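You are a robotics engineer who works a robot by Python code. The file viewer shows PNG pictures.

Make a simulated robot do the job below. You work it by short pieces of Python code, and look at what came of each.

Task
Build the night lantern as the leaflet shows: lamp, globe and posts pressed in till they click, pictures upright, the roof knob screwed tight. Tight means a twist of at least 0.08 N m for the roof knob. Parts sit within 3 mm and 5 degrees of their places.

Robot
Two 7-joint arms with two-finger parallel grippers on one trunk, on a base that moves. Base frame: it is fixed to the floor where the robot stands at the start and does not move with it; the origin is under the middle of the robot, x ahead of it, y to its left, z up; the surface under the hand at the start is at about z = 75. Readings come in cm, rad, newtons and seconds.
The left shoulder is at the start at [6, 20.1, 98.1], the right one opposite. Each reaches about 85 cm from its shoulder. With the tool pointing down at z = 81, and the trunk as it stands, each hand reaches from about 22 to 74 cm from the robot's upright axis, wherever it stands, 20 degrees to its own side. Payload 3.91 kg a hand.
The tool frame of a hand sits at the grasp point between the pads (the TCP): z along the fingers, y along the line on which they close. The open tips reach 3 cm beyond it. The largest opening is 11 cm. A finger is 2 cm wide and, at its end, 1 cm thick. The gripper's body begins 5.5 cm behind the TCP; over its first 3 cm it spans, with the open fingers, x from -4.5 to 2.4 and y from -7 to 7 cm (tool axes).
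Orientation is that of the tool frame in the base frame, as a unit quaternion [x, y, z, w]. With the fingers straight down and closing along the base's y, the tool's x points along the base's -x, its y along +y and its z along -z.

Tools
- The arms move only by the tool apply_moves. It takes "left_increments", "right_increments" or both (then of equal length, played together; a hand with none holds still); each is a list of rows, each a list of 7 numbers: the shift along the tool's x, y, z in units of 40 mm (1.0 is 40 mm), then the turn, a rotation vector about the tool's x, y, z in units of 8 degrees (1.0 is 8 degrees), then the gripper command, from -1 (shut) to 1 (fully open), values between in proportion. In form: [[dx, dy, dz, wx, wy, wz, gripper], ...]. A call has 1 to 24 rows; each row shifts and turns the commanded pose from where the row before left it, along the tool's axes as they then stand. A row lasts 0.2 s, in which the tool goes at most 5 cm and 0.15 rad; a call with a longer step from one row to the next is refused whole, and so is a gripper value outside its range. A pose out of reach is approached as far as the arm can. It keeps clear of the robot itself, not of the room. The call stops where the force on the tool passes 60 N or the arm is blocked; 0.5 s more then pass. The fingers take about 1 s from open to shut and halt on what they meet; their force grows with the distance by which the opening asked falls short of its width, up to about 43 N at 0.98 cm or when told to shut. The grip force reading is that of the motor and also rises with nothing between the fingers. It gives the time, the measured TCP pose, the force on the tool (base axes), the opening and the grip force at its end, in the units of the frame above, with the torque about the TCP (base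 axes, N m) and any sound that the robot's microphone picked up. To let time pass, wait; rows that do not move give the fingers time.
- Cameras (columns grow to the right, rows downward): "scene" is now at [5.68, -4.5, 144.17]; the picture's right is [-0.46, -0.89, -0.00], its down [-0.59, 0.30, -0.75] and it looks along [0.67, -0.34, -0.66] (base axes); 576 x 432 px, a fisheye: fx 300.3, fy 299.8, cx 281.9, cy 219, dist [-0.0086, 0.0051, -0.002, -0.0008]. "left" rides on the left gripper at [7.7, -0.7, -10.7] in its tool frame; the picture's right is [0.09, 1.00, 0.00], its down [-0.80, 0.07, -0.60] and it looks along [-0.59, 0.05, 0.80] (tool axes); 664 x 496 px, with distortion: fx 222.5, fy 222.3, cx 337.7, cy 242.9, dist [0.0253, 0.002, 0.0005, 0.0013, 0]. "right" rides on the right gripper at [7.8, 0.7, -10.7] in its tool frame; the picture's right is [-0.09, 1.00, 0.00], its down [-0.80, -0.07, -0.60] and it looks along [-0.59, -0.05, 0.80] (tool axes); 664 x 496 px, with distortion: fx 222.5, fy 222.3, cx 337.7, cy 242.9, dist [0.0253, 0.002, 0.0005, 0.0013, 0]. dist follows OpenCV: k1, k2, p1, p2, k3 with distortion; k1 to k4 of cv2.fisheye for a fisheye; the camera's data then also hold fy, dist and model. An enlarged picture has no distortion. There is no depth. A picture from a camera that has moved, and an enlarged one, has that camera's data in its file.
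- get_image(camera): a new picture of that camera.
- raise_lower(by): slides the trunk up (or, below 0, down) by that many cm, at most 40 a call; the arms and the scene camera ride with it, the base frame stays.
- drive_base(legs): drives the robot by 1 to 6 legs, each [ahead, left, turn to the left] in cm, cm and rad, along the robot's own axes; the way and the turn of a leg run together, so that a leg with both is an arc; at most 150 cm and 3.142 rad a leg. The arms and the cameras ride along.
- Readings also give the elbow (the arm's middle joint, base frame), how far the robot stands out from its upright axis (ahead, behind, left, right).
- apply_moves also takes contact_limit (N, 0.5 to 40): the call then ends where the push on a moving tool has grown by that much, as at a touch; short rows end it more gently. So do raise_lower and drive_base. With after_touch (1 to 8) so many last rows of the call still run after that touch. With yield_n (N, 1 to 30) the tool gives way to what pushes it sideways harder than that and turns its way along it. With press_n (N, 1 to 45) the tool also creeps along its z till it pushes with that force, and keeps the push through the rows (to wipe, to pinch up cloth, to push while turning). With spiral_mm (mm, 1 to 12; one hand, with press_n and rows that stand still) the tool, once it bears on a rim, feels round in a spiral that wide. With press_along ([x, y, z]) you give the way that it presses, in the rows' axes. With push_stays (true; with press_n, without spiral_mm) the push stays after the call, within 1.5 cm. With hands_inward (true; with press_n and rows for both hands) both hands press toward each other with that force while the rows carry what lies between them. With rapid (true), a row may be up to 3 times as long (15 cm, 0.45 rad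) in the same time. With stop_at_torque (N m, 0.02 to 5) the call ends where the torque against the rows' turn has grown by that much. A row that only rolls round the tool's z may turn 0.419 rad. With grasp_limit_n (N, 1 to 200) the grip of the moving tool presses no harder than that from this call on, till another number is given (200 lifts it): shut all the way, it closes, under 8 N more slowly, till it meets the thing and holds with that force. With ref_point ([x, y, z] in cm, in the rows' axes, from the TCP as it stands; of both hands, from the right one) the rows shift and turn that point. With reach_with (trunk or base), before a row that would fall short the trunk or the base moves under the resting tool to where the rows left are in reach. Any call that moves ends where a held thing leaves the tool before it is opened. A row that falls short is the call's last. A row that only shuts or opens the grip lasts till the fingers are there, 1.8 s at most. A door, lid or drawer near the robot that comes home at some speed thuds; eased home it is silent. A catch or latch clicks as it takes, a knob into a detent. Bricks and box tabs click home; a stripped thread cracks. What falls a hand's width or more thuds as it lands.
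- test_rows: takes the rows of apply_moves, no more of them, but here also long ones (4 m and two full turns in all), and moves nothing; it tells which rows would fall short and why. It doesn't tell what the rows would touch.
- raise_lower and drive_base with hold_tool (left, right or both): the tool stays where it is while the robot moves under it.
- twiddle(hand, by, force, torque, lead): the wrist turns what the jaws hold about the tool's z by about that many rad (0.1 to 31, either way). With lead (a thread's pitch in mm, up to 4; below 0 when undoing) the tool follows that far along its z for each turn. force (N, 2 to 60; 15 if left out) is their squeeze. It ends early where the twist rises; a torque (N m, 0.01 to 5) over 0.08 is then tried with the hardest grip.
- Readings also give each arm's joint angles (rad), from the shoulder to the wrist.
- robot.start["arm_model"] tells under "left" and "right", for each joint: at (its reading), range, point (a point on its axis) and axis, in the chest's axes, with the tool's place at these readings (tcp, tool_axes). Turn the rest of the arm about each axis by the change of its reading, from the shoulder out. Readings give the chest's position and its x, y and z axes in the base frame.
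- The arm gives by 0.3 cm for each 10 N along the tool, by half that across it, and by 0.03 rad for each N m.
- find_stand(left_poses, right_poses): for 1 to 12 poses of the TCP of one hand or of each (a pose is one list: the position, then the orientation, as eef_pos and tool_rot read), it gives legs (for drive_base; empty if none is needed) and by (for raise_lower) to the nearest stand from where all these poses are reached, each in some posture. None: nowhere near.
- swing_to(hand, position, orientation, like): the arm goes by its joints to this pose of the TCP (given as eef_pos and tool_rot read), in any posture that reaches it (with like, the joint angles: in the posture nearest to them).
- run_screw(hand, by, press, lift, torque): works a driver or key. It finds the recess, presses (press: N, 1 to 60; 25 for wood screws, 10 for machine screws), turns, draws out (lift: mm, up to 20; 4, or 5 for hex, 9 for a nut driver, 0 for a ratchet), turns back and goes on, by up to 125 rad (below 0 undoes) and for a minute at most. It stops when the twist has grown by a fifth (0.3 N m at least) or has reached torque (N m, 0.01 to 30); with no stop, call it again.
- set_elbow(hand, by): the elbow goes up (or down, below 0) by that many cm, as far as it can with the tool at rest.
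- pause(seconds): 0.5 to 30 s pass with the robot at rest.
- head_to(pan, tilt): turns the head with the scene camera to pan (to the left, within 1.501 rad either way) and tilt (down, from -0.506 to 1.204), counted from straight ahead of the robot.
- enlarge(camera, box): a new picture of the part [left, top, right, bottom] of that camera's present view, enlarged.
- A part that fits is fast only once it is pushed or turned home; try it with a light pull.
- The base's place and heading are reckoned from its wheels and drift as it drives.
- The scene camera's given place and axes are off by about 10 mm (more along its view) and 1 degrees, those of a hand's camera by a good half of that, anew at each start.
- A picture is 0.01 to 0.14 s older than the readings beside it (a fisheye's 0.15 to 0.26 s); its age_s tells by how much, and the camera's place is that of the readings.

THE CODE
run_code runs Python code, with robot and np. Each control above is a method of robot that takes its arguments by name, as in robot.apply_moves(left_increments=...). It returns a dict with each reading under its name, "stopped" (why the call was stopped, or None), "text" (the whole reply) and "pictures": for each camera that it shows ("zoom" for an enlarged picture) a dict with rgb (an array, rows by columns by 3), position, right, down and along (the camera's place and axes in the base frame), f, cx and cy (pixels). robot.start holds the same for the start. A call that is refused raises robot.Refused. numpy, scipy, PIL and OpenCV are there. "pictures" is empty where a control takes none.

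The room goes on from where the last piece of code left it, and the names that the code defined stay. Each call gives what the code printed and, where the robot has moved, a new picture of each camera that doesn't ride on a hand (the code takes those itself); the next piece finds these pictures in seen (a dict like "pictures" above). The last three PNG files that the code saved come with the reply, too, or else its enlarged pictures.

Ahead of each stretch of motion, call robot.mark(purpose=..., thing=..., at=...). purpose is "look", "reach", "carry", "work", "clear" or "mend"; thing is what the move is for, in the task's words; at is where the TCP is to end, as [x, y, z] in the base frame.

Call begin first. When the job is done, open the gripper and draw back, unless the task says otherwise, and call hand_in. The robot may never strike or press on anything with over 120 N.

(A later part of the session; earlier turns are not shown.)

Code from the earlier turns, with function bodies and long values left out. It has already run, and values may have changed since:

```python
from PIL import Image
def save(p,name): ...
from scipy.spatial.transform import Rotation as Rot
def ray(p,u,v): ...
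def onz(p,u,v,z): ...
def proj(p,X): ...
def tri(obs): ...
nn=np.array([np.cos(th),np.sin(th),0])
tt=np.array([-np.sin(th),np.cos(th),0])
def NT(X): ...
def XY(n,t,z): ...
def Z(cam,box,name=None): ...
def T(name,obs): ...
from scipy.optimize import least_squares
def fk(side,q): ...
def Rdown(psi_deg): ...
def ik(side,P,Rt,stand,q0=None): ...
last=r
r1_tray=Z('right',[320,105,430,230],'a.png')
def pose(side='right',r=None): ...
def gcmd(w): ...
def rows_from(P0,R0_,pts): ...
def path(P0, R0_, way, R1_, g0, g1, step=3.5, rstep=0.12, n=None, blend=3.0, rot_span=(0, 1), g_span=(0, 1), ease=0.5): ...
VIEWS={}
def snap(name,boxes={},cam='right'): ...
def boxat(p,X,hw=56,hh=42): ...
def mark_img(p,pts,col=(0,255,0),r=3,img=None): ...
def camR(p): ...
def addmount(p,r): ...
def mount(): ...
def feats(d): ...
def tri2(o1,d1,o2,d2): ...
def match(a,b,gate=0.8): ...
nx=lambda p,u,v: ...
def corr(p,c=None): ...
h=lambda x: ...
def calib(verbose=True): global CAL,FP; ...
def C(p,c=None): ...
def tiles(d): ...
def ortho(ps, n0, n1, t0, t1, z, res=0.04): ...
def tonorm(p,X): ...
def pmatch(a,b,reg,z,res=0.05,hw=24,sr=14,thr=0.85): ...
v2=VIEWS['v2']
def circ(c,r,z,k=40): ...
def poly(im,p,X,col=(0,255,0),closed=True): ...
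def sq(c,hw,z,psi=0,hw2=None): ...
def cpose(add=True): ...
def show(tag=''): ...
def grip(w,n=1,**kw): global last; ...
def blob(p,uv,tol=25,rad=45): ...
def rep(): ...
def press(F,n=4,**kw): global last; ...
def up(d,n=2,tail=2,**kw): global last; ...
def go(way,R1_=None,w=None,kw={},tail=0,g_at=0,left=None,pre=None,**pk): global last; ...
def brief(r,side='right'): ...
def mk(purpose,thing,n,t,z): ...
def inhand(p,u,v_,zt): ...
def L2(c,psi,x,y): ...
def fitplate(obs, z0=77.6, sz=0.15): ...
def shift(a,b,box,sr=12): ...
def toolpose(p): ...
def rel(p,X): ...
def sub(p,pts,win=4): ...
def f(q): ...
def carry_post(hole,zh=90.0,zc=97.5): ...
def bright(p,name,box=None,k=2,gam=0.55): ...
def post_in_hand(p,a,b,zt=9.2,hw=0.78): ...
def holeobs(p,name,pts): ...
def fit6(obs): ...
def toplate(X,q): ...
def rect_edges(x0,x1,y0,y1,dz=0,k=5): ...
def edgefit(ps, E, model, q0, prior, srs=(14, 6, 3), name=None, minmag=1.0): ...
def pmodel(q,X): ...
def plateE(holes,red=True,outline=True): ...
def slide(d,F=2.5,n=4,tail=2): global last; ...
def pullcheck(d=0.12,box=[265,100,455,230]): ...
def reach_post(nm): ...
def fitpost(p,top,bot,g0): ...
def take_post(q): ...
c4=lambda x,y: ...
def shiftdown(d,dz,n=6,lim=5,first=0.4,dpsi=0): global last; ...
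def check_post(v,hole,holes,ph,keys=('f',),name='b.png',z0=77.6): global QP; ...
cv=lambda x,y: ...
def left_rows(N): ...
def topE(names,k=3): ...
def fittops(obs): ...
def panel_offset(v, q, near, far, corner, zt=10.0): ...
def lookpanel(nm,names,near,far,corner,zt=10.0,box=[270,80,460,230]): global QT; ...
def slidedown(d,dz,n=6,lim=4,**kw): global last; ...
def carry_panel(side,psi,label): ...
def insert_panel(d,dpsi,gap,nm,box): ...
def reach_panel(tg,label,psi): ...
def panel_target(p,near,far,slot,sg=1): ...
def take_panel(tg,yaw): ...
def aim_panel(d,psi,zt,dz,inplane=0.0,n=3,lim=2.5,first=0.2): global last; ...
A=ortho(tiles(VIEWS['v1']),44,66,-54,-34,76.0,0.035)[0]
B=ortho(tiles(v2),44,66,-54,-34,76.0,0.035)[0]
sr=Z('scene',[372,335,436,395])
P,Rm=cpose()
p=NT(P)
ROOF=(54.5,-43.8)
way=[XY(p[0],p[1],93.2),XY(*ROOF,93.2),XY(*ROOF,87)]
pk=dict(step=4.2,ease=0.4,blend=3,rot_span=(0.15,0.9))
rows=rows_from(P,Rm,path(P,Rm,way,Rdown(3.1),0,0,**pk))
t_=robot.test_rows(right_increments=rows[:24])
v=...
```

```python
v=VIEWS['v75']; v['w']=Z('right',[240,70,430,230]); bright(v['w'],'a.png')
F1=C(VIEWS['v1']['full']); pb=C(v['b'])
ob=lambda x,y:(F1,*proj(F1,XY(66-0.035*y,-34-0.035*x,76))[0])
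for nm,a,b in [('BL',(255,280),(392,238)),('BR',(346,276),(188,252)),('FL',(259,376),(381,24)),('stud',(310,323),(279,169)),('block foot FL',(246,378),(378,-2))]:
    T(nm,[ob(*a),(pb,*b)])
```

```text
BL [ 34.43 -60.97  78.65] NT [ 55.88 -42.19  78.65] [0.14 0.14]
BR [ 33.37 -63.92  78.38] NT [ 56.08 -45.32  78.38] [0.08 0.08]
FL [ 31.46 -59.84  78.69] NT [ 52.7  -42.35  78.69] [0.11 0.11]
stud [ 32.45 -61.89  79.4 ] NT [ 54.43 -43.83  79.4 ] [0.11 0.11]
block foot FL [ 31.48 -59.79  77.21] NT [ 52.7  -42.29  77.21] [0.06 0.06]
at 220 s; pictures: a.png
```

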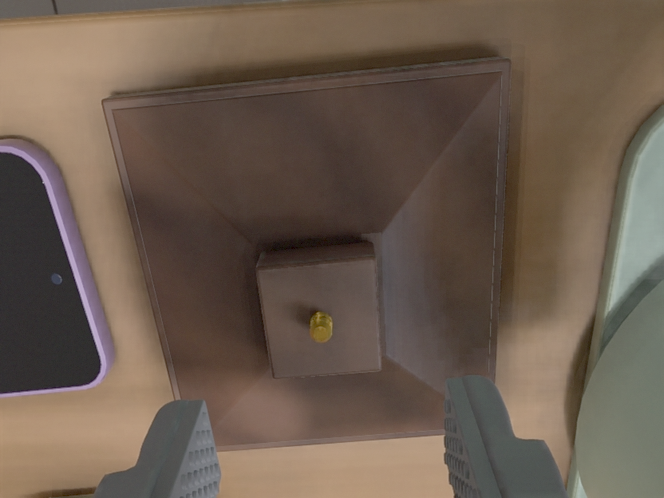

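```python
pw=v['w']; pb_=v['b']
obs=[(pb_,381,24,-1,1,'b'),(pb_,156,44,-1,-1,'b'),(pb_,188,252,1,-1,'b'),(pb_,392,238,1,1,'b'),(pw,102,100,-1,-1,'r'),(pw,511,61,-1,1,'r'),(pb_,279,169,0,0,'s')]
def f(q):
    o=[]
    for p,u,v_,x,y,k in obs:
        hw,z={'b':(1.6,q[3]),'r':(q[4],q[5]),'s':(0,q[6])}[k]
        o+=list((proj(C(p),XY(*L2(q[:2],q[2],x*hw,y*hw),z))[0]-[u,v_])/p['f']/0.0012)
    X=toplate(onz(C(pb_),300,377,q[5]),q); o.append((X[0]-q[4])/0.03)
    return np.r_[o,(q[3]-78.6)/0.15,(q[5]-75.9)/0.3,(q[4]-5.4)/0.1]
s=least_squares(f,[54.4,-43.8,3,78.6,5.4,75.9,79.4]); print(s.x,s.fun); QR=s.x
go([XY(QR[0],QR[1],84),XY(QR[0],QR[1],81.2)],Rdown(QR[2]),n=4,blend=1)
go([XY(QR[0],QR[1],80.4)],Rdown(QR[2]),n=2,kw=dict(contact_limit=4))
v=snap('v76',dict(z=[255,130,415,270])); bright(v['z'],'a.png')
```

```text
[ 54.37 -43.76   3.05  78.42   5.48  75.6   79.38] [ 0.68 -0.27 -0.3  -0.83 -0.68  1.06  0.31 -0.05 -0.65  1.02  1.2   0.3  -0.58 -0.03  1.1  -1.18 -1.    0.8 ]
t 221.6 NT [ 54.12 -43.76  81.64] F [-0.13  0.05  0.2 ] M [0.02, -0.01, 0.0] w 5.04 gf 0.2 q [0.543, 0.408, -0.742, 2.204, 0.464, 0.33, -0.871]
  cam-pose  [ 54.2  -43.95  81.65] psi 2.74 tilt [-0.19 -0.02]
t 222.5 NT [ 54.25 -43.58  80.19] F [-0.21  0.24 -0.8 ] M [0.03, -0.01, -0.01] w 5.04 gf 0.1 q [0.623, 0.443, -0.649, 2.201, 0.517, 0.278, -0.923]
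  cam-pose  [ 54.44 -43.56  80.27] psi 3.28 tilt [0.29 0.02]
at 222 s; pictures: scene, a.png
```

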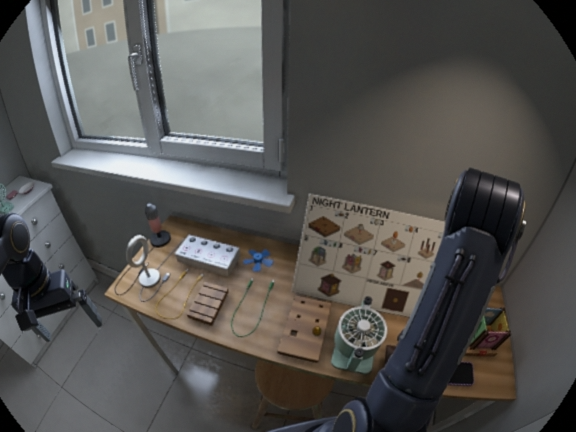

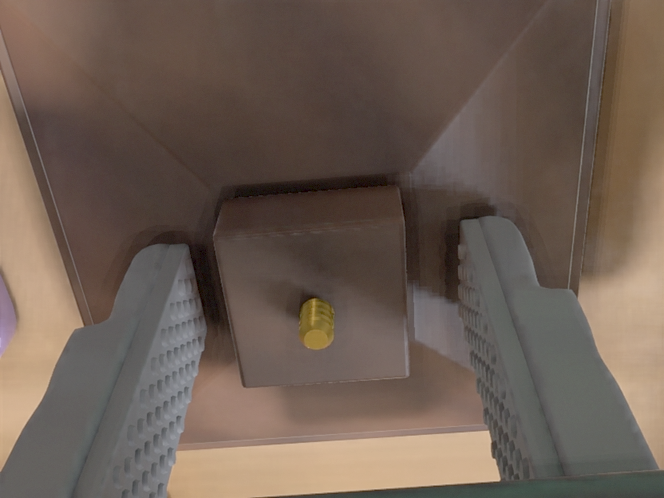

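```python
grip(0,grasp_limit_n=200)
v=snap('v77',dict(z=[235,85,445,270],b=[285,170,396,253])); ZG=(NT(cpose()[0])[2]+last['right_eef_pos'][2])/2
if 2.9<last['right_gripper_width']<3.3:
    P,Rm=cpose(); p=NT(P); CEN=np.array([66.57,-67.88]); PSI=6.0
    mk('carry','roof',*CEN,91.5)
    go([XY(p[0],p[1],95),XY(*CEN,95),XY(*CEN,93.3)],Rdown(PSI),step=3.8,ease=0.5,blend=4,rot_span=(0.35,0.9))
    v=snap('v78',dict(z=[235,60,445,245],f=[270,70,400,168],b=[285,170,396,253])); bright(v['z'],'a.png'); bright(v['f'],'b.png'); bright(VIEWS['v77']['z'],'c.png')
```

```text
t 223.6 NT [ 54.43 -43.57  80.49] F [ 0.28 -0.64  6.4 ] M [0.28, -0.36, 0.04] w 3.09 gf 42.9 q [0.607, 0.44, -0.665, 2.199, 0.508, 0.286, -0.908]
  cam-pose  [ 54.43 -43.44  80.23] psi 2.93 tilt [0.07 0.02]
t 226.9 NT [ 66.58 -68.08  92.94] F [-0.13  0.05 -0.1 ] M [0.02, 0.0, -0.01] w 3.09 gf 42.9 q [-1.026, -0.709, -2.009, 1.196, -0.785, 1.281, -0.41]
  cam-pose  [ 66.65 -68.09  93.05] psi 6.30 tilt [-0.04  0.24]
at 227 s; pictures: scene, a.png, b.png, c.png
```

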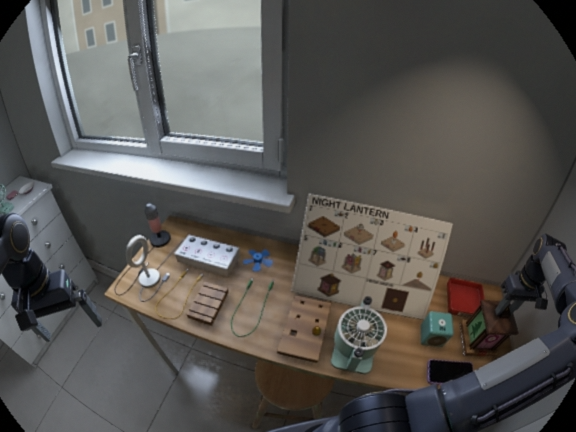

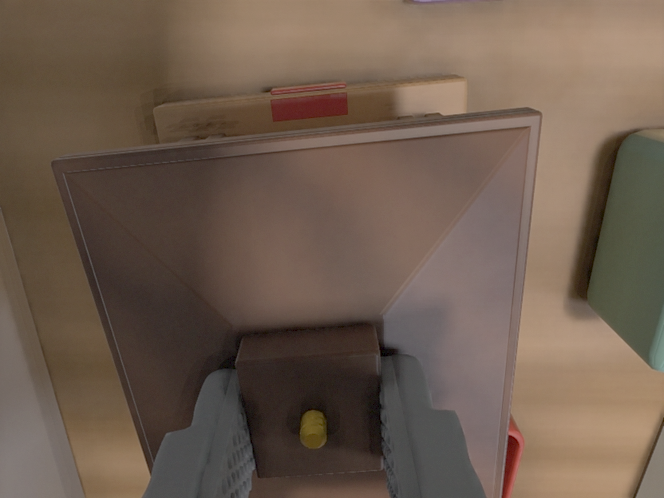

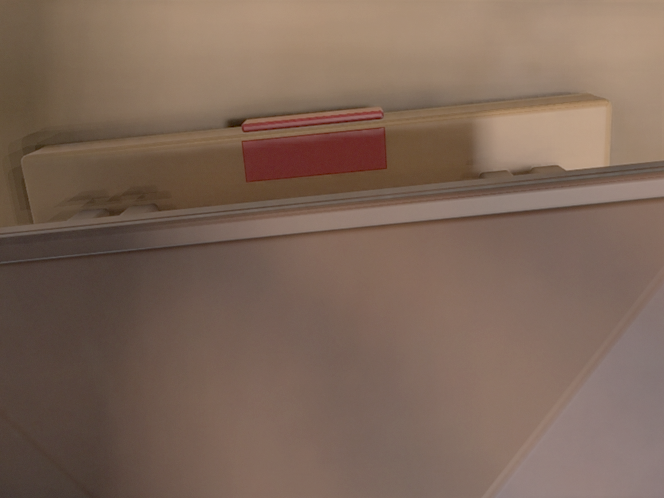

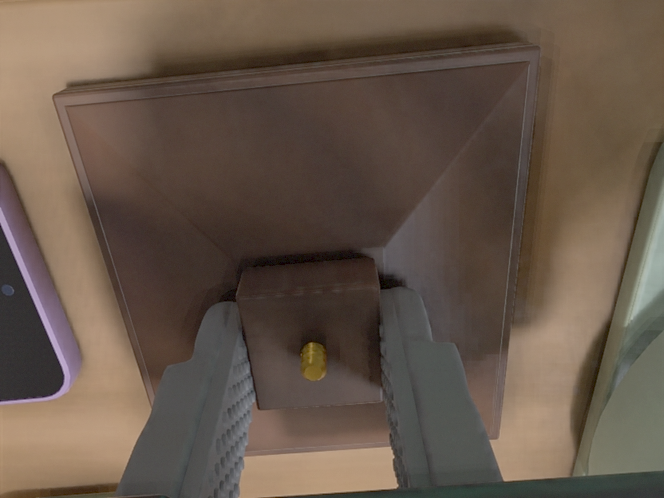

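```python
print('elbow',NT(last['right_elbow']),ZG)
v=VIEWS['v78']; pz=v['z']; pf=v['f']; pb_=v['b']; bright(pb_,'a.png'); bright(VIEWS['v77']['b'],'b.png')
P,Rm=toolpose(v['full']); zt=NT(P)[2]
obs=[(pz,53,161,-1,-1,'r'),(pz,542,112,-1,1,'r'),(pz,237,363,-1,-1,'b'),(pz,380,352,-1,1,'b'),(pz,258,477,1,-1,'b'),(pz,384,469,1,1,'b'),(pz,314,438,0,0,'s')]
def fitroof(obs,zb):
    def f(q):
        Rq=Rot.from_rotvec(np.radians(q[4])*nn+np.radians(q[5])*tt).as_matrix(); o=[]
        for p,u,v_,x,y,k in obs:
            hw,dz={'b':(1.6,0),'r':(5.48,-2.82),'s':(0,0.96)}[k]
            o+=list((proj(C(p),XY(q[0],q[1],q[3])+Rq@XY(*L2((0,0),q[2],x*hw,y*hw),dz))[0]-[u,v_])/p['f']/0.0015)
        return np.r_[o,(q[3]-zb)/0.15,q[4]/0.7,q[5]/0.7]
    s=least_squares(f,[*CEN,PSI,zb,0,0]); print('roof',s.x,s.fun); return s.x
QRf=fitroof(obs,zt-1.8)
QP=fitplate([(pf,243,141,-5.73,-1.39,0),(pf,385,128,-5.73,1.39,0),(pf,387,168,-5.02,1.39,0),(pf,246,181,-5.02,-1.39,0),(pf,22,156,-5.8,-5.8,0),(pf,612,102,-5.8,5.8,0)],77.55,0.08)
print('offset',QP[:2]-QRf[:2],QP[2]-QRf[2])
print('post feet',[toplate(onz(C(pf),*a,QP[3]),QP) for a in [(480,172),(563,165),(70,213),(157,204)]])
```

```text
elbow [ 37.76 -59.21 122.62] 80.36049988268451
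roof [ 66.53 -68.12   6.51  91.33   0.35   0.21] [-1.49  1.77  1.9   1.77 -0.26 -1.62 -0.58 -2.18  0.71 -0.39 -0.35 -1.28  0.04  1.67  0.59  0.5   0.3 ]
plate [ 66.76 -67.95   5.92  77.47] res [-0.08 -0.61 -0.11 -0.6  -0.11  0.94  0.89  0.66 -1.3   0.06  0.72 -0.15 -1.06]
offset [0.22 0.17] -0.585263784782847
post feet [array([-4.84,  3.23]), array([-4.83,  4.87]), array([-4.76, -5.03]), array([-4.78, -3.25])]
at 227 s; pictures: a.png, b.png
```

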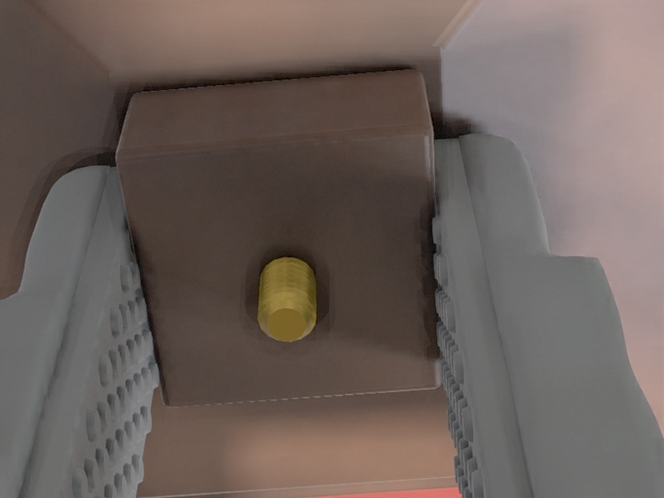

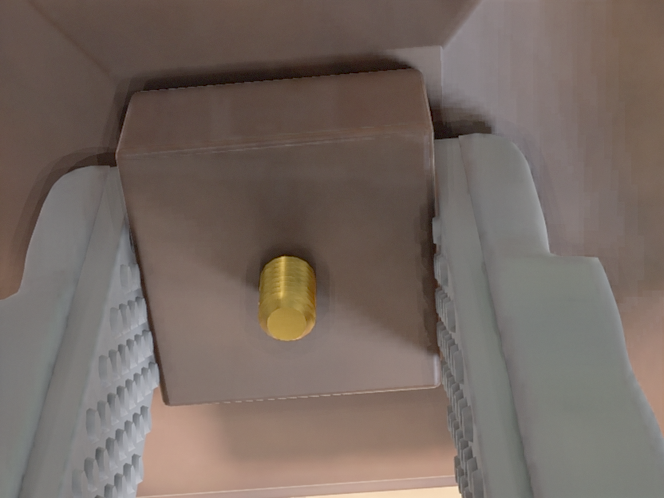

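```python
P,Rm=shiftdown((0.2,0.16),2.0,n=5,lim=3,first=0.3,dpsi=-0.45)
v=snap('v79',dict(z=[235,60,445,245],f=[270,70,400,168])); bright(v['f'],'b.png'); s_=Z('scene',[455,285,525,360]); bright(s_,'a.png',gam=0.7)
```

```text
t 228.8 NT [ 66.79 -67.92  91.45] F [-0.85  2.46  1.1 ] M [0.01, -0.05, 0.07] w 3.09 gf 43.3 q [-1.044, -0.735, -2.023, 1.201, -0.805, 1.257, -0.391]
    ["stopped in row 6 (right hand): the force on the tool changed by as much as was asked; the commanded pose now lies on the row's line, as far along as the tool got"]
  cam-pose  [ 66.94 -68.02  91.61] psi 5.92 tilt [0.03 0.3 ]
at 229 s; pictures: scene, b.png, a.png
```

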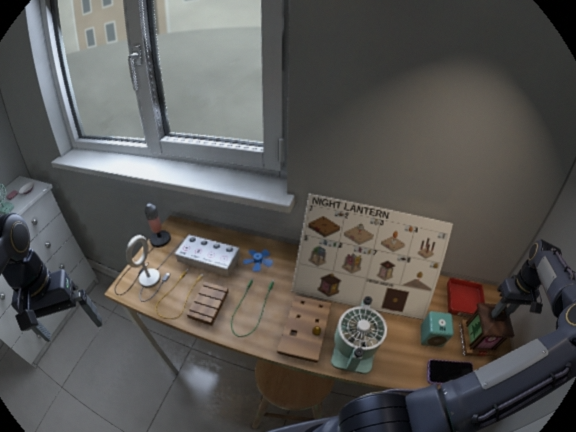

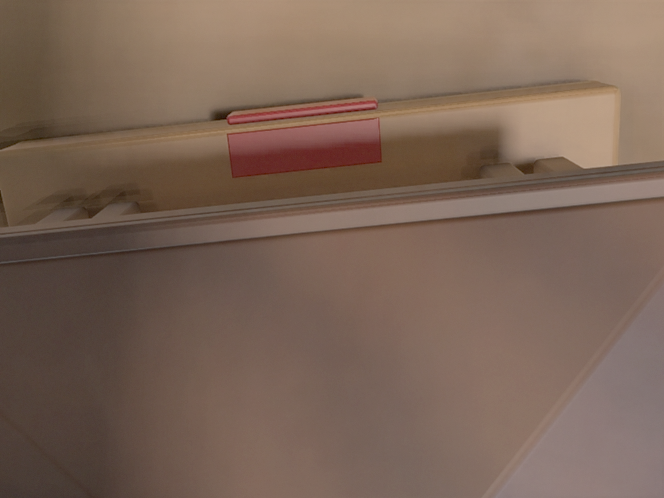

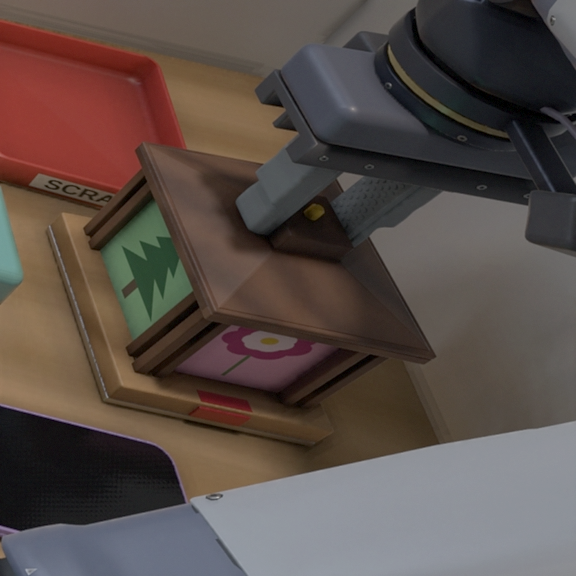

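```python
mk('work','roof',66.85,-67.9,91.4)
slide((-0.03,0.06),F=6,n=1,tail=3)
v=snap('v80',dict(z=[235,60,445,245],f=[262,70,402,175])); bright(v['f'],'b.png'); bright(v['z'],'a.png')
```

```text
t 229.8 NT [ 66.77 -67.91  91.43] F [-1.5   2.95  3.4 ] M [-0.05, -0.09, 0.07] w 3.09 gf 43.2 q [-1.042, -0.735, -2.023, 1.203, -0.806, 1.253, -0.389]
  cam-pose  [ 66.81 -67.98  91.58] psi 5.83 tilt [0.09 0.23]
at 230 s; pictures: scene, b.png, a.png
```

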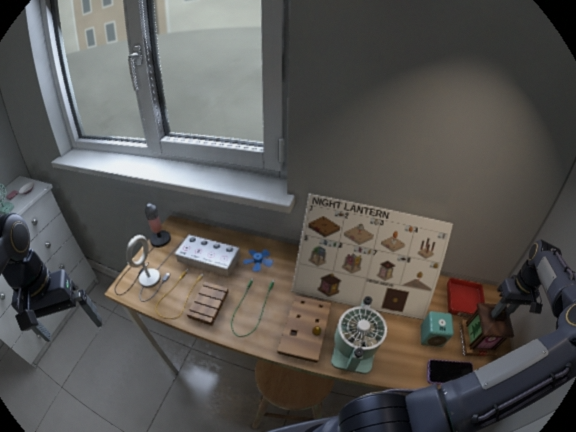

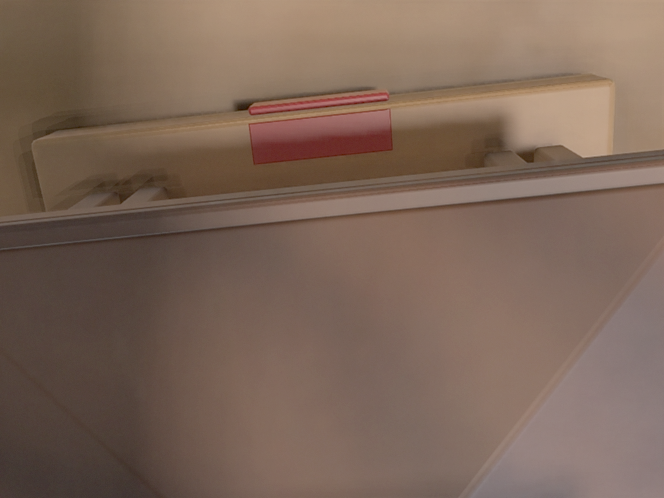

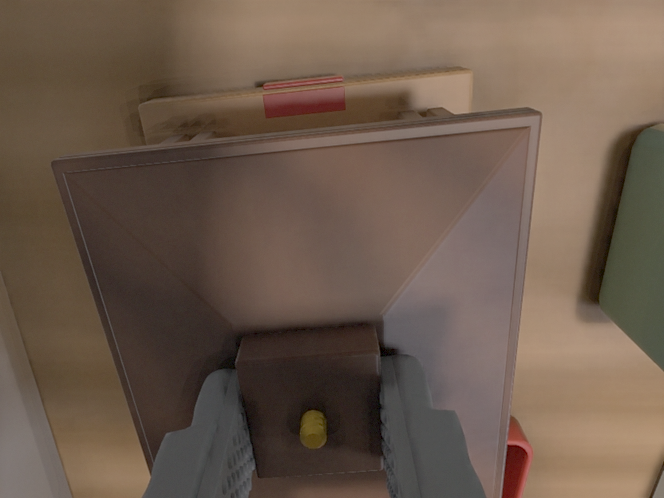

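```python
v=VIEWS['v80']; pz=v['z']; pf=v['f']
obs=[(pz,53,161,-1,-1,'r'),(pz,542,112,-1,1,'r'),(pz,237,363,-1,-1,'b'),(pz,380,352,-1,1,'b'),(pz,258,477,1,-1,'b'),(pz,384,469,1,1,'b'),(pz,314,438,0,0,'s')]
QRf=fitroof(obs,NT(toolpose(pz)[0])[2]-1.8)
QP=fitplate([(pf,249,124,-5.73,-1.39,0),(pf,391,109,-5.73,1.39,0),(pf,393,150,-5.02,1.39,0),(pf,253,165,-5.02,-1.39,0),(pf,32,141,-5.8,-5.8,0),(pf,616,82,-5.8,5.8,0)],77.55,0.08)
print('offset',QP[:2]-QRf[:2],QP[2]-QRf[2],'rim top over plate',QRf[3]-2.82-QP[3])
# rim thickness, from the picture at the grip
p7=VIEWS['v77']['z']; a=NT(onz(C(p7),537,46,75.6)); print('rim top corner',a,[NT(onz(C(p7),524,42,z)) for z in (74.6,74.8,75.0)])
```

```text
roof [ 66.7  -68.02   6.04  89.87   0.35   0.11] [-1.49  1.77  1.91  1.76 -0.25 -1.59 -0.59 -2.14  0.72 -0.43 -0.37 -1.31  0.04  1.68  0.59  0.49  0.16]
plate [ 66.69 -67.96   5.92  77.5 ] res [ 0.58 -0.52 -0.54 -0.04 -0.32  0.79  1.3  -0.03 -1.25  0.18  0.24 -0.23 -0.57]
offset [-0.01  0.05] -0.12479690501803997 rim top over plate 9.545148564824586
rim top corner [ 48.51 -38.39  75.6 ] [array([ 48.52, -38.41,  74.6 ]), array([ 48.5 , -38.47,  74.8 ]), array([ 48.48, -38.52,  75.  ])]
at 230 s; pictures: none, as the robot has not moved
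```

```python
up(0.3,n=1,tail=0,contact_limit=2)
mk('clear','roof',66.8,-67.95,91.6); grip(4.4)
v=snap('v81',dict(z=[235,60,445,245],f=[262,70,402,175],b=[285,170,396,253],s=[305,195,360,250])); bright(v['s'],'b.png',gam=0.7)
P,Rm=cpose(); p=NT(P); KNOB=(57.87,-18.25)
way=[XY(p[0],p[1],96.5),XY(60,-33,93.5),XY(*KNOB,91),XY(*KNOB,83.5)]; pk=dict(step=4.2,ease=0.4,blend=4,rot_span=(0.15,0.9))
rows=rows_from(P,Rm,path(P,Rm,way,Rdown(2.2),0,0,**pk)); t_=robot.test_rows(right_increments=rows[:24]); print(len(rows),t_['text'])
```

```text
t 230.7 NT [ 66.82 -67.92  91.45] F [-0.04  1.84  0.2 ] M [0.06, -0.04, 0.06] w 3.09 gf 42.9 q [-1.042, -0.735, -2.021, 1.201, -0.805, 1.255, -0.393]
    ["stopped in row 1 (right hand): the force on the tool changed by as much as was asked; the commanded pose now lies on the row's line, as far along as the tool got"]
  cam-pose  [ 66.86 -67.94  91.51] psi 5.88 tilt [0.1  0.27]
t 231.4 NT [ 66.8  -68.09  91.54] F [-0.43  0.25 -0.6 ] M [0.05, 0.02, 0.05] w 4.42 gf 0.0 q [-1.044, -0.737, -2.021, 1.197, -0.805, 1.257, -0.394]
  cam-pose  [ 66.78 -68.01  91.54] psi 5.82 tilt [0.01 0.43]
18 every row is in reach
at 231 s; pictures: scene, b.png
```

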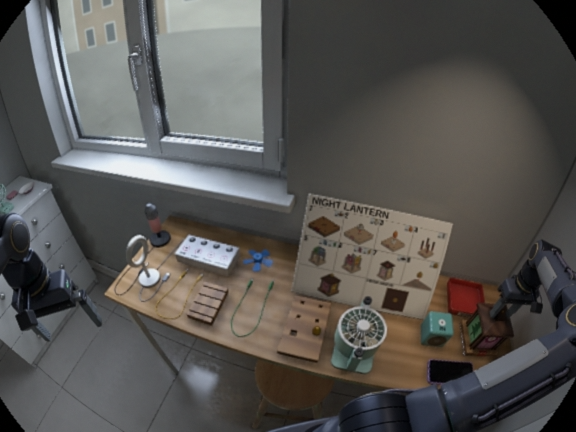

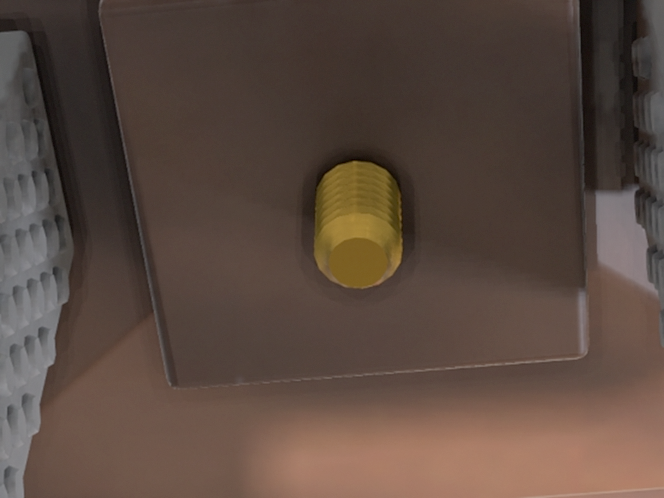

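```python
mk('reach','roof knob',*KNOB,79.8)
go(way,Rdown(2.2),**pk); print('elbow',NT(last['right_elbow']))
v=snap('v82',dict(z=[280,150,390,233],s=[305,170,365,230])); bright(v['z'],'a.png',gam=0.7); bright(v['s'],'b.png',gam=0.7); bright(Z('scene',[450,285,525,365]),'c.png',gam=0.7)
```

```text
t 235.5 NT [ 57.77 -18.4   83.05] F [-0.37 -0.16  0.3 ] M [0.03, 0.02, 0.02] w 4.42 gf 0.0 q [-1.99, -0.841, -2.073, 2.058, -1.347, 1.093, 1.449]
  cam-pose  [ 57.78 -18.36  83.09] psi 2.21 tilt [ 0.05 -0.21]
elbow [ 55.21 -45.72 118.03]
at 235 s; pictures: scene, a.png, b.png, c.png
```

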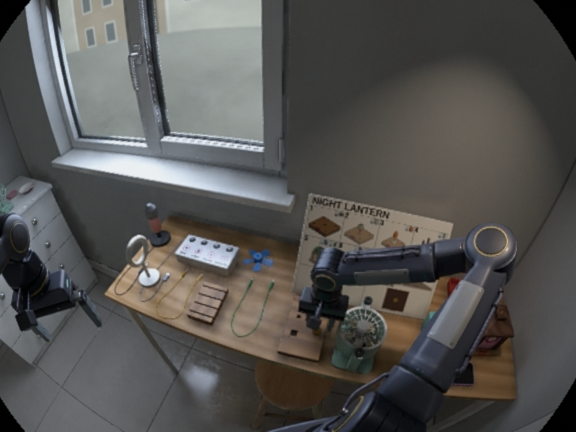

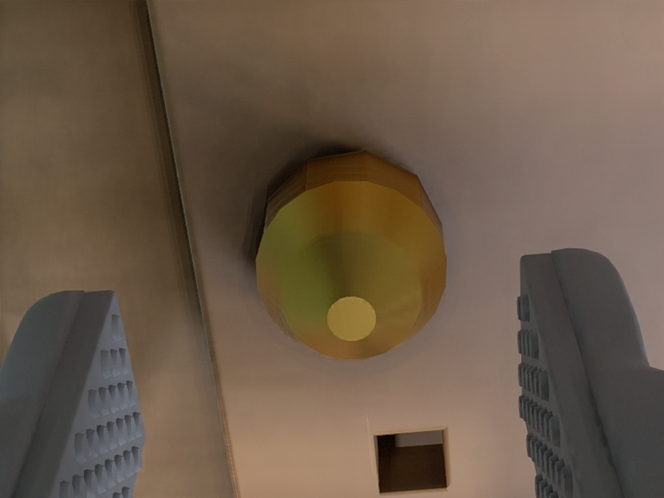

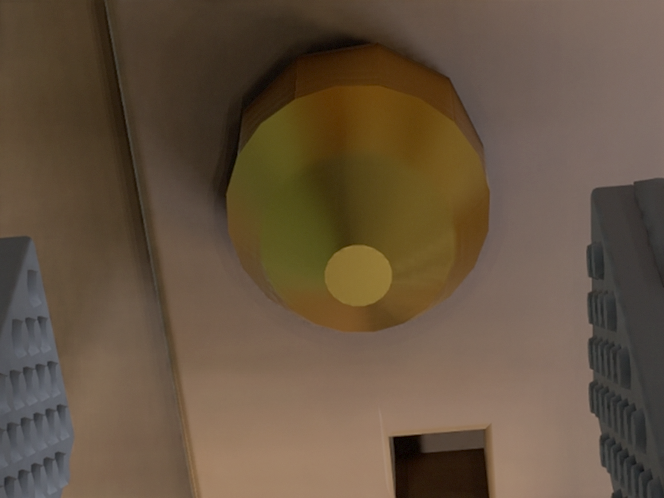

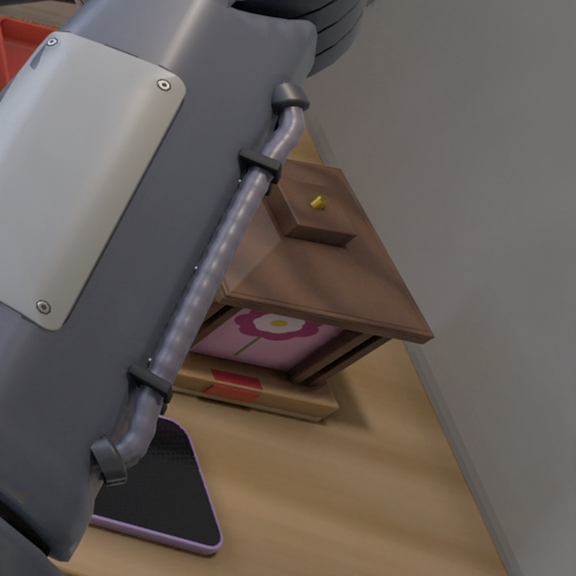

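```python
v=VIEWS['v82']; ps=v['s']; cp=C(ps)
pts=[(243,108),(298,55),(375,43),(448,76),(483,145)]
hz=[NT(onz(C(v['z']),*a,76.5)) for a in [(374,436),(443,430),(446,488),(379,494)]]; print('post hole',np.mean(hz,0),[np.linalg.norm(hz[i]-hz[i-1]) for i in range(4)])
T('knob top',[(C(r1_tray),306,209),(C(v2['lamp']),203,412),(C(VIEWS['v10']['z']),364,433),(cp,358,275)])
for N in (10,12):
    def f(q): return np.r_[np.concatenate([proj(cp,XY(q[0]+q[2]*np.cos(q[3]-i*2*np.pi/N),q[1]+q[2]*np.sin(q[3]-i*2*np.pi/N),76.5))[0]-a for i,a in enumerate(pts)]),proj(cp,XY(q[0],q[1],q[4]))[0]-[358,275]]
    s=least_squares(f,[57.85,-18.25,1.25,np.radians(240),78.85]); print(N,s.x,np.degrees(s.x[3]),s.fun.std())
for z in (77.4,77.6,77.8):
    e=np.array([NT(onz(cp,*a,z))[:2] for a in [(227,198),(258,124),(334,86),(413,97),(470,144),(490,198),(447,297),(360,331),(270,297)]])
    s=least_squares(lambda q:np.linalg.norm(e-q[:2],axis=1)-q[2],[57.8,-18.2,1.2]); print(z,s.x,s.fun.std())
```

```text
post hole [ 61.79 -17.34  76.5 ] [np.float64(1.0847328428433718), np.float64(1.0614877401652099), np.float64(1.0778147574952583), np.float64(1.0637302541598532)]
knob top [ 45.83 -39.78  78.92] NT [ 57.89 -18.21  78.92] [0.07 0.07 0.04 0.16]
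10 [ 58.03 -18.12   1.26   4.2   78.93] 240.8922477138799 0.9770691180102045
12 [ 58.28 -18.15   1.44   4.    78.43] 229.26436502549143 4.304054759344257
77.4 [ 58.14 -18.12   1.28] 0.011484887488816393
77.6 [ 58.04 -18.11   1.27] 0.011346702155382785
77.8 [ 57.95 -18.11   1.25] 0.011208516821951038
at 235 s; pictures: none, as the robot has not moved
```

```python
go([XY(58.03,-18.12,80.7)],Rdown(-11.1),w=3.6,n=4)
v=snap('v83',dict(z=[280,165,390,248])); bright(v['z'],'a.png',gam=0.7)
print(proj(C(v['z']),XY(58.03,-18.12,78.93)))
```

```text
t 236.7 NT [ 58.08 -18.03  80.54] F [-0.9   0.81 -0.4 ] M [0.02, 0.0, 0.03] w 3.63 gf 0.1 q [-1.99, -0.942, -2.091, 2.035, -1.45, 1.112, 1.719]
  cam-pose  [ 58.02 -18.    80.6 ] psi -11.27 tilt [ 0.13 -0.2 ]
[[316.66 318.35]]
at 237 s; pictures: scene, a.png
```

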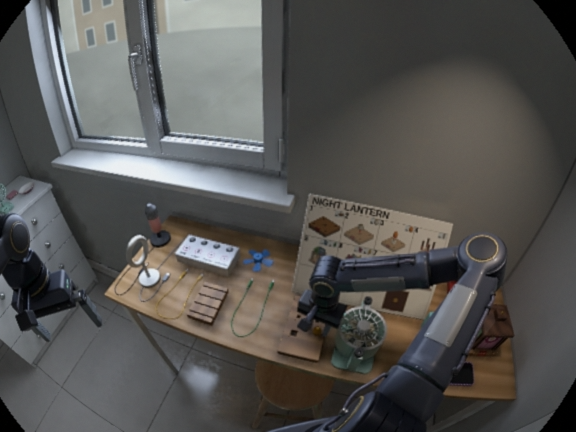

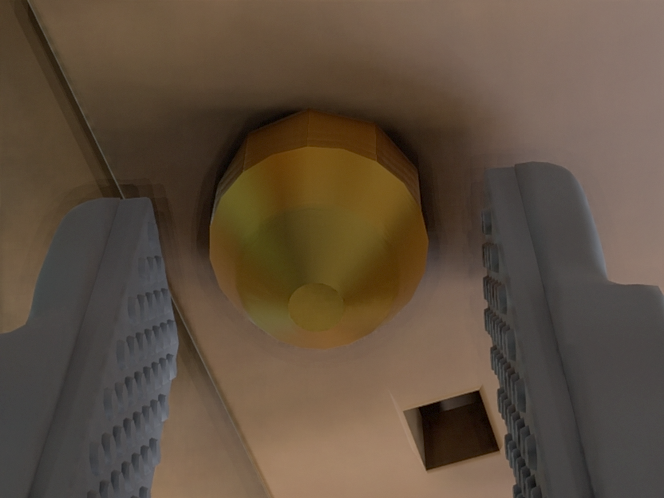

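```python
def fitknob(p,pts,top,a0,g):
    cp=C(p)
    def f(q): return np.r_[np.concatenate([proj(cp,XY(q[0]+1.262*np.cos(q[3]-i*2*np.pi/10),q[1]+1.262*np.sin(q[3]-i*2*np.pi/10),q[2]))[0]-a for i,a in enumerate(pts)]),proj(cp,XY(q[0],q[1],q[2]+2.43))[0]-top,(q[2]-g[2])/0.1]
    s=least_squares(f,[*g,np.radians(a0)]); print('knob',s.x[:3],np.degrees(s.x[3]),s.fun,'in tool',rel(p,XY(*s.x[:3]))); return s.x
q=fitknob(VIEWS['v83']['z'],[(247,139),(306,111),(376,126),(418,177)],(316,307),205,(58,-18.1,76.5))
P,Rm=cpose(); p=NT(P); dz=p[2]-q[2]-3.2
P,Rm=shiftdown((q[0]-p[0],q[1]-p[1]+0.05),dz,n=2,lim=3,first=0.3)
v=snap('v84',dict(z=[280,165,390,248])); bright(v['z'],'a.png',gam=0.7)
```

```text
knob [ 57.95 -18.11  76.49] 204.86833350092022 [ 2.22 -2.36  3.18  1.29 -2.38  0.61 -2.77 -4.11 -0.3   4.1  -0.13] in tool [ 0.06 -0.1   4.11]
t 238.0 NT [ 57.93 -18.1   79.74] F [1.01 0.44 0.  ] M [-0.02, -0.06, 0.0] w 3.63 gf 0.0 q [-1.993, -0.96, -2.107, 2.033, -1.473, 1.103, 1.728]
    ["stopped in row 3 (right hand): the force on the tool changed by as much as was asked; the commanded pose now lies on the row's line, as far along as the tool got"]
  cam-pose  [ 58.04 -18.1   79.8 ] psi -11.22 tilt [ 0.12 -0.17]
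at 238 s; pictures: scene, a.png
```

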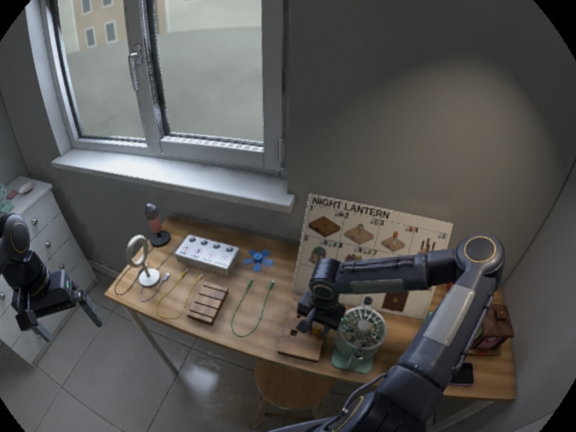

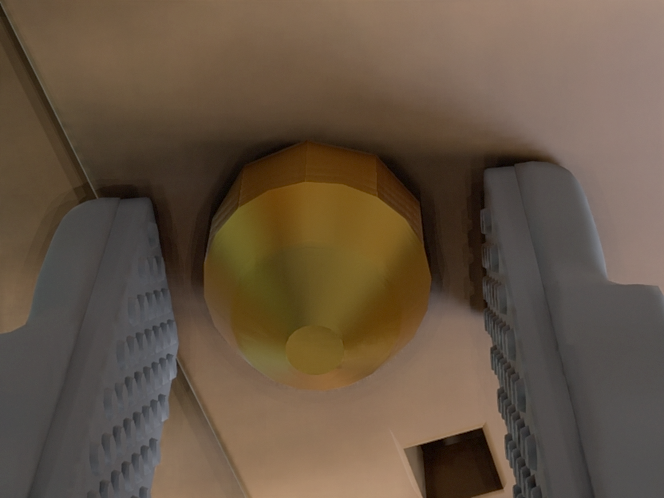

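```python
q=fitknob(VIEWS['v84']['z'],[(243,168),(305,142),(378,156),(421,206)],(315,349),205,(58,-18.1,76.6))
up(0.2,n=1,tail=0)
grip(0)
v=snap('v85',dict(z=[280,165,390,248])); bright(v['z'],'a.png',gam=0.7)
```

```text
knob [ 57.96 -18.19  76.54] 205.10173647373304 [ 2.21 -1.16  2.76 -0.47 -2.81  0.09 -2.22 -2.39  0.    3.58 -0.6 ] in tool [ 0.07 -0.1   3.26]
t 238.6 NT [ 58.03 -18.16  79.99] F [-0.67  0.8   0.4 ] M [0.0, 0.0, -0.02] w 3.63 gf 0.0 q [-1.99, -0.955, -2.103, 2.035, -1.468, 1.105, 1.724]
  cam-pose  [ 57.99 -18.04  79.91] psi -11.19 tilt [ 0.11 -0.18]
t 239.6 NT [ 58.15 -18.1   80.02] F [-0.47 -0.42 -0.2 ] M [-0.03, 0.0, -0.05] w 2.29 gf 42.5 q [-1.991, -0.956, -2.103, 2.03, -1.464, 1.108, 1.719]
  cam-pose  [ 58.13 -18.15  80.07] psi -11.17 tilt [ 0.04 -0.19]
at 240 s; pictures: scene, a.png
```

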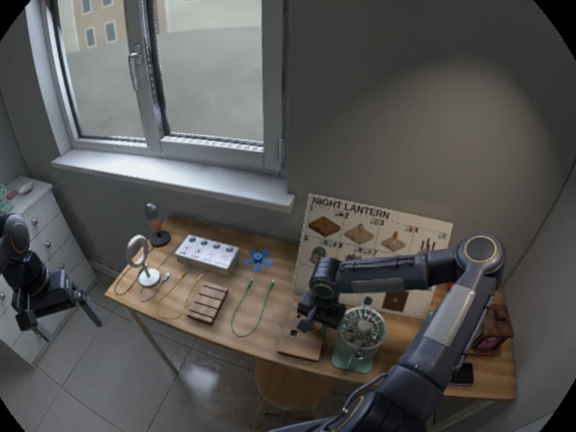

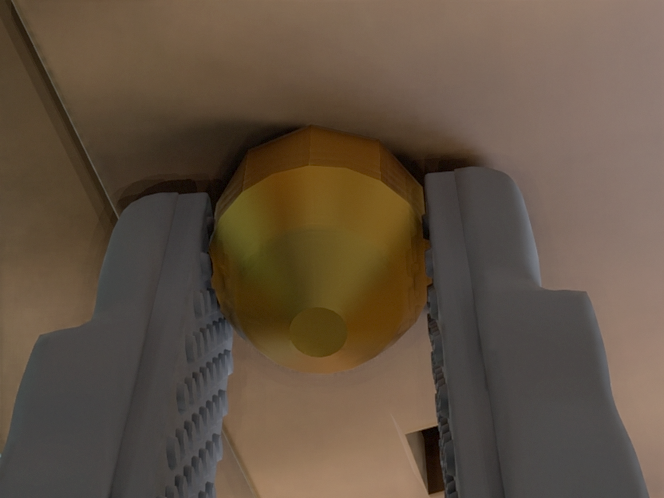

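```python
q=fitknob(VIEWS['v85']['z'],[(247,152),(309,126),(382,141),(424,190)],(318,332),205,(58,-18.1,76.58)); KN=rel(VIEWS['v85']['z'],XY(*q[:3]))
P,Rm=cpose(); p=NT(P); CEN=np.array([66.7,-68.0])
way=[XY(p[0],p[1],94),XY(*CEN,99),XY(*CEN,95.9)]; pk=dict(step=4.4,ease=0.4,blend=5,rot_span=(0.17,0.95))
rows=rows_from(P,Rm,path(P,Rm,way,Rdown(96),-1,-1,**pk)); t_=robot.test_rows(right_increments=rows[:24]); print(len(rows),t_['text'])
if 'every row' in t_['text']:
    mk('carry','roof knob',*CEN,94.0); go(way,Rdown(96),**pk); print(last['text'].split('right joints')[1].split('\n')[0],'elbow',NT(last['right_elbow']))
    v=snap('v86',dict(z=[235,70,445,255],b=[280,160,390,243])); bright(v['z'],'a.png'); bright(v['b'],'b.png')
```

```text
knob [ 57.94 -18.18  76.65] 204.9333219256044 [ 2.15 -1.02  2.64 -0.18 -3.27 -0.3  -2.12 -1.4   0.51  2.58  0.73] in tool [ 0.19 -0.05  3.42]
24 every row is in reach
t 244.8 NT [ 66.76 -68.09  95.57] F [ 0.05  0.13 -0.3 ] M [0.0, 0.02, 0.0] w 2.29 gf 43.0 q [-0.979, -1.072, -1.304, 1.175, -1.412, 1.709, -1.787]
  cam-pose  [ 66.62 -68.08  95.56] psi 96.05 tilt [ 0.21 -0.02]
 allow a turn about the tool's z of: [4.887, -1.222] elbow [ 35.72 -64.85 111.8 ]
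at 245 s; pictures: scene, a.png, b.png
```

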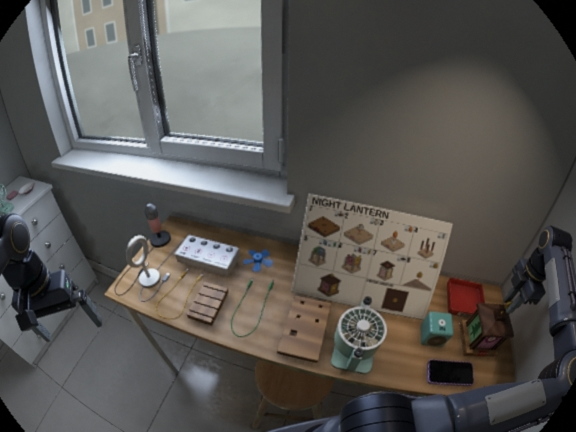

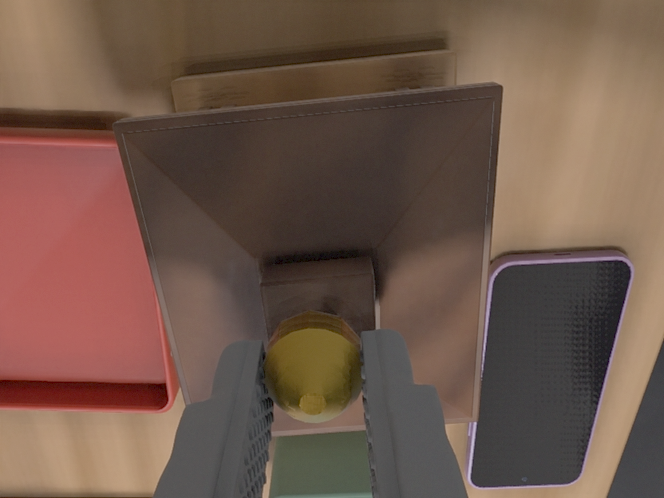

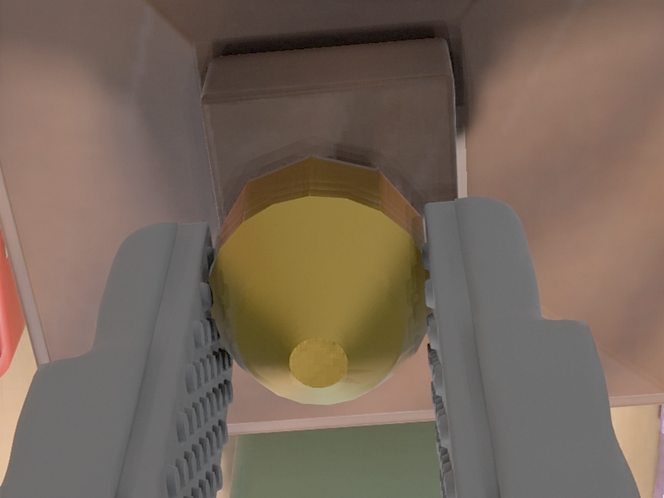

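```python
def fitroof(obs,zb,sz=0.15):
    def f(q):
        Rq=Rot.from_rotvec(np.radians(q[4])*nn+np.radians(q[5])*tt).as_matrix(); o=[]
        for p,u,v_,x,y,k in obs:
            hw,dz={'b':(1.6,0),'r':(5.48,-2.82),'s':(0,0.8),'f':(1.6,-1.4)}[k]
            o+=list((proj(C(p),XY(q[0],q[1],q[3])+Rq@XY(*L2((0,0),q[2],x*hw,y*hw),dz))[0]-[u,v_])/p['f']/0.0015)
        return np.r_[o,(q[3]-zb)/sz,q[4]/0.3,q[5]/0.3]
    s=least_squares(f,[*CEN,PSI,zb,0,0]); print('roof',s.x,s.fun); return s.x
v=VIEWS['v86']; pz,pb_=v['z'],v['b']
QR=fitroof([(pz,113,122,1,-1,'r'),(pz,503,85,-1,-1,'r'),(pz,479,421,-1,1,'r'),(pb_,202,101,1,-1,'b'),(pb_,454,76,-1,-1,'b')],89.85)
# the same corners where the stud was seen, for the model's own bias
p8=VIEWS['v80']['z']; Q8=fitroof([(p8,53,161,-1,-1,'r'),(p8,542,112,-1,1,'r'),(p8,237,363,-1,-1,'b'),(p8,380,352,-1,1,'b')],89.85)
print('stud there',[NT(onz(C(p8),314,438,Q8[3]+h_)) for h_ in (0.7,0.8,0.9)])
ps=VIEWS['v81']['s']; Q9=fitroof([(ps,100,8,-1,-1,'b'),(ps,172,388,1,-1,'b'),(ps,589,358,1,1,'b')],89.85); print('stud',[NT(onz(C(ps),358,262,Q9[3]+h_)) for h_ in (0.6,0.7,0.8,0.9)])
P,Rm=toolpose(pz); K=NT(P+Rm@KN); print('knob bottom',K,'offset',QR[:2]-K[:2],'gap',K[2]-QR[3]-0.75)
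```

```text
roof [ 66.52 -67.89   6.2   89.84  -0.15   0.01] [-0.97  2.28  1.79  0.35 -0.92  0.09  0.01 -2.35 -0.2  -0.34 -0.04 -0.51  0.02]
roof [ 66.71 -68.01   6.03  89.85   0.17   0.26] [-1.68  1.86  1.63  1.74  0.25 -1.46 -0.27 -2.16 -0.    0.55  0.87]
stud there [array([ 66.84, -68.02,  90.55]), array([ 66.77, -68.02,  90.65]), array([ 66.71, -68.02,  90.75])]
roof [ 66.67 -67.9    6.21  89.89   0.04   0.03] [ 0.22 -0.19  0.11  0.51 -0.36 -0.31  0.29  0.13  0.09]
stud [array([ 66.87, -67.91,  90.49]), array([ 66.81, -67.91,  90.59]), array([ 66.75, -67.91,  90.69]), array([ 66.68, -67.91,  90.79])]
knob bottom [ 66.7  -68.26  92.15] offset [-0.18  0.38] gap 1.5536165016415566
at 245 s; pictures: none, as the robot has not moved
```

```python
P,Rm=cpose(); p=NT(P)
go([XY(p[0]-0.18-0.03,p[1]+0.38,p[2]-0.95)],Rdown(96),n=2)
v=snap('v87',dict(z=[235,70,445,255],b=[280,160,390,243])); bright(v['z'],'a.png'); bright(v['b'],'b.png')
```

```text
t 245.6 NT [ 66.48 -67.51  94.72] F [-0.57  1.06  0.4 ] M [0.01, -0.01, 0.01] w 2.29 gf 43.0 q [-0.967, -1.086, -1.307, 1.211, -1.414, 1.689, -1.766]
  cam-pose  [ 66.4  -67.56  94.65] psi 96.12 tilt [ 0.2  -0.07]
at 246 s; pictures: scene, a.png, b.png
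```

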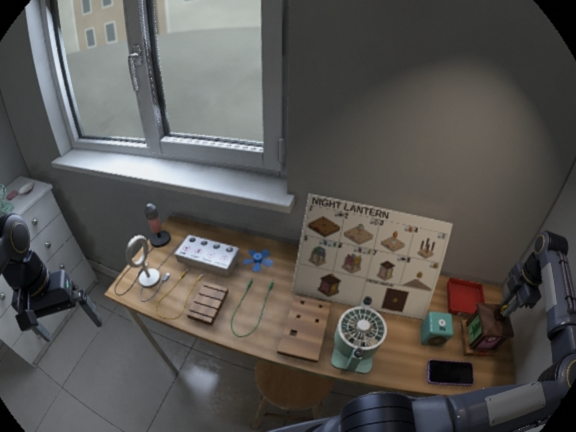

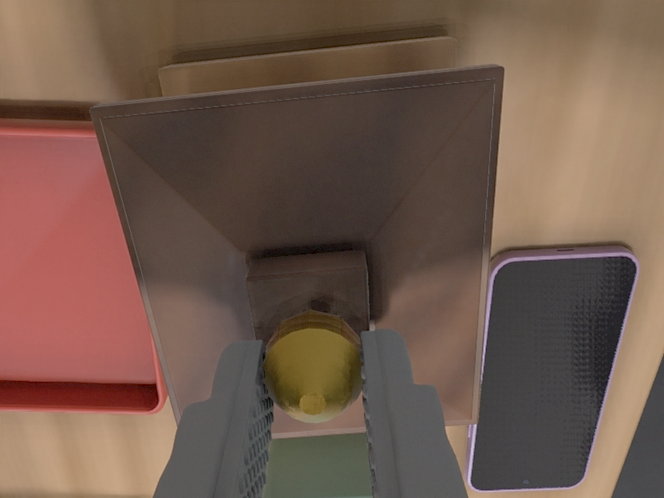

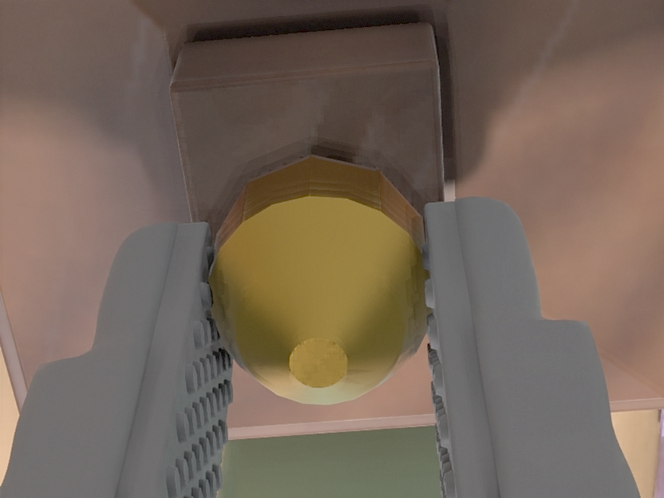

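```python
v=VIEWS['v87']; pz,pb_=v['z'],v['b']
QR=fitroof([(pz,89,107,1,-1,'r'),(pz,504,67,-1,-1,'r'),(pz,479,424,-1,1,'r'),(pb_,169,89,1,-1,'b'),(pb_,438,62,-1,-1,'b')],89.85)
P,Rm=toolpose(pz); K=NT(P+Rm@KN); d=QR[:2]-K[:2]; print('knob bottom',K,'offset',d,'gap',K[2]-QR[3]-0.9)
print('block edge only',[ (NT(onz(C(pb_),169,89,z))+NT(onz(C(pb_),438,62,z)))[:2]/2+1.6*np.array([-np.sin(np.radians(6.2)),np.cos(np.radians(6.2))]) for z in (89.75,89.85,89.95)],[np.linalg.norm(onz(C(pb_),169,89,z)-onz(C(pb_),438,62,z)) for z in (89.75,89.85,89.95)])
```

```text
roof [ 66.58 -67.85   6.29  89.86  -0.06   0.03] [-0.83  2.17  1.74 -0.08 -1.25  0.06  0.32 -2.17 -0.39  0.05  0.04 -0.21  0.11]
knob bottom [ 66.48 -67.75  91.23] offset [ 0.1  -0.11] gap 0.4763175011919486
block edge only [array([ 66.58, -67.79]), array([ 66.58, -67.83]), array([ 66.58, -67.86])] [np.float64(3.2479199901419795), np.float64(3.227417659016271), np.float64(3.206915327890566)]
at 246 s; pictures: none, as the robot has not moved
```

```python
P,Rm=shiftdown((0.09,-0.09),1.0,n=3,lim=2.5,first=0.15)
v=snap('v88',dict(z=[235,70,445,255],b=[280,160,390,243])); bright(v['z'],'a.png'); bright(v['b'],'b.png')
```

```text
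t 247.0 NT [ 66.58 -67.7   94.32] F [-0.22  0.01 -1.2 ] M [0.01, -0.03, 0.02] w 2.29 gf 43.0 q [-0.972, -1.091, -1.318, 1.203, -1.417, 1.682, -1.773]
    ["stopped in row 4 (right hand): the force on the tool changed by as much as was asked; the commanded pose now lies on the row's line, as far along as the tool got"]
  cam-pose  [ 66.57 -67.77  94.27] psi 96.00 tilt [0.2 0. ]
at 247 s; pictures: scene, a.png, b.png
```

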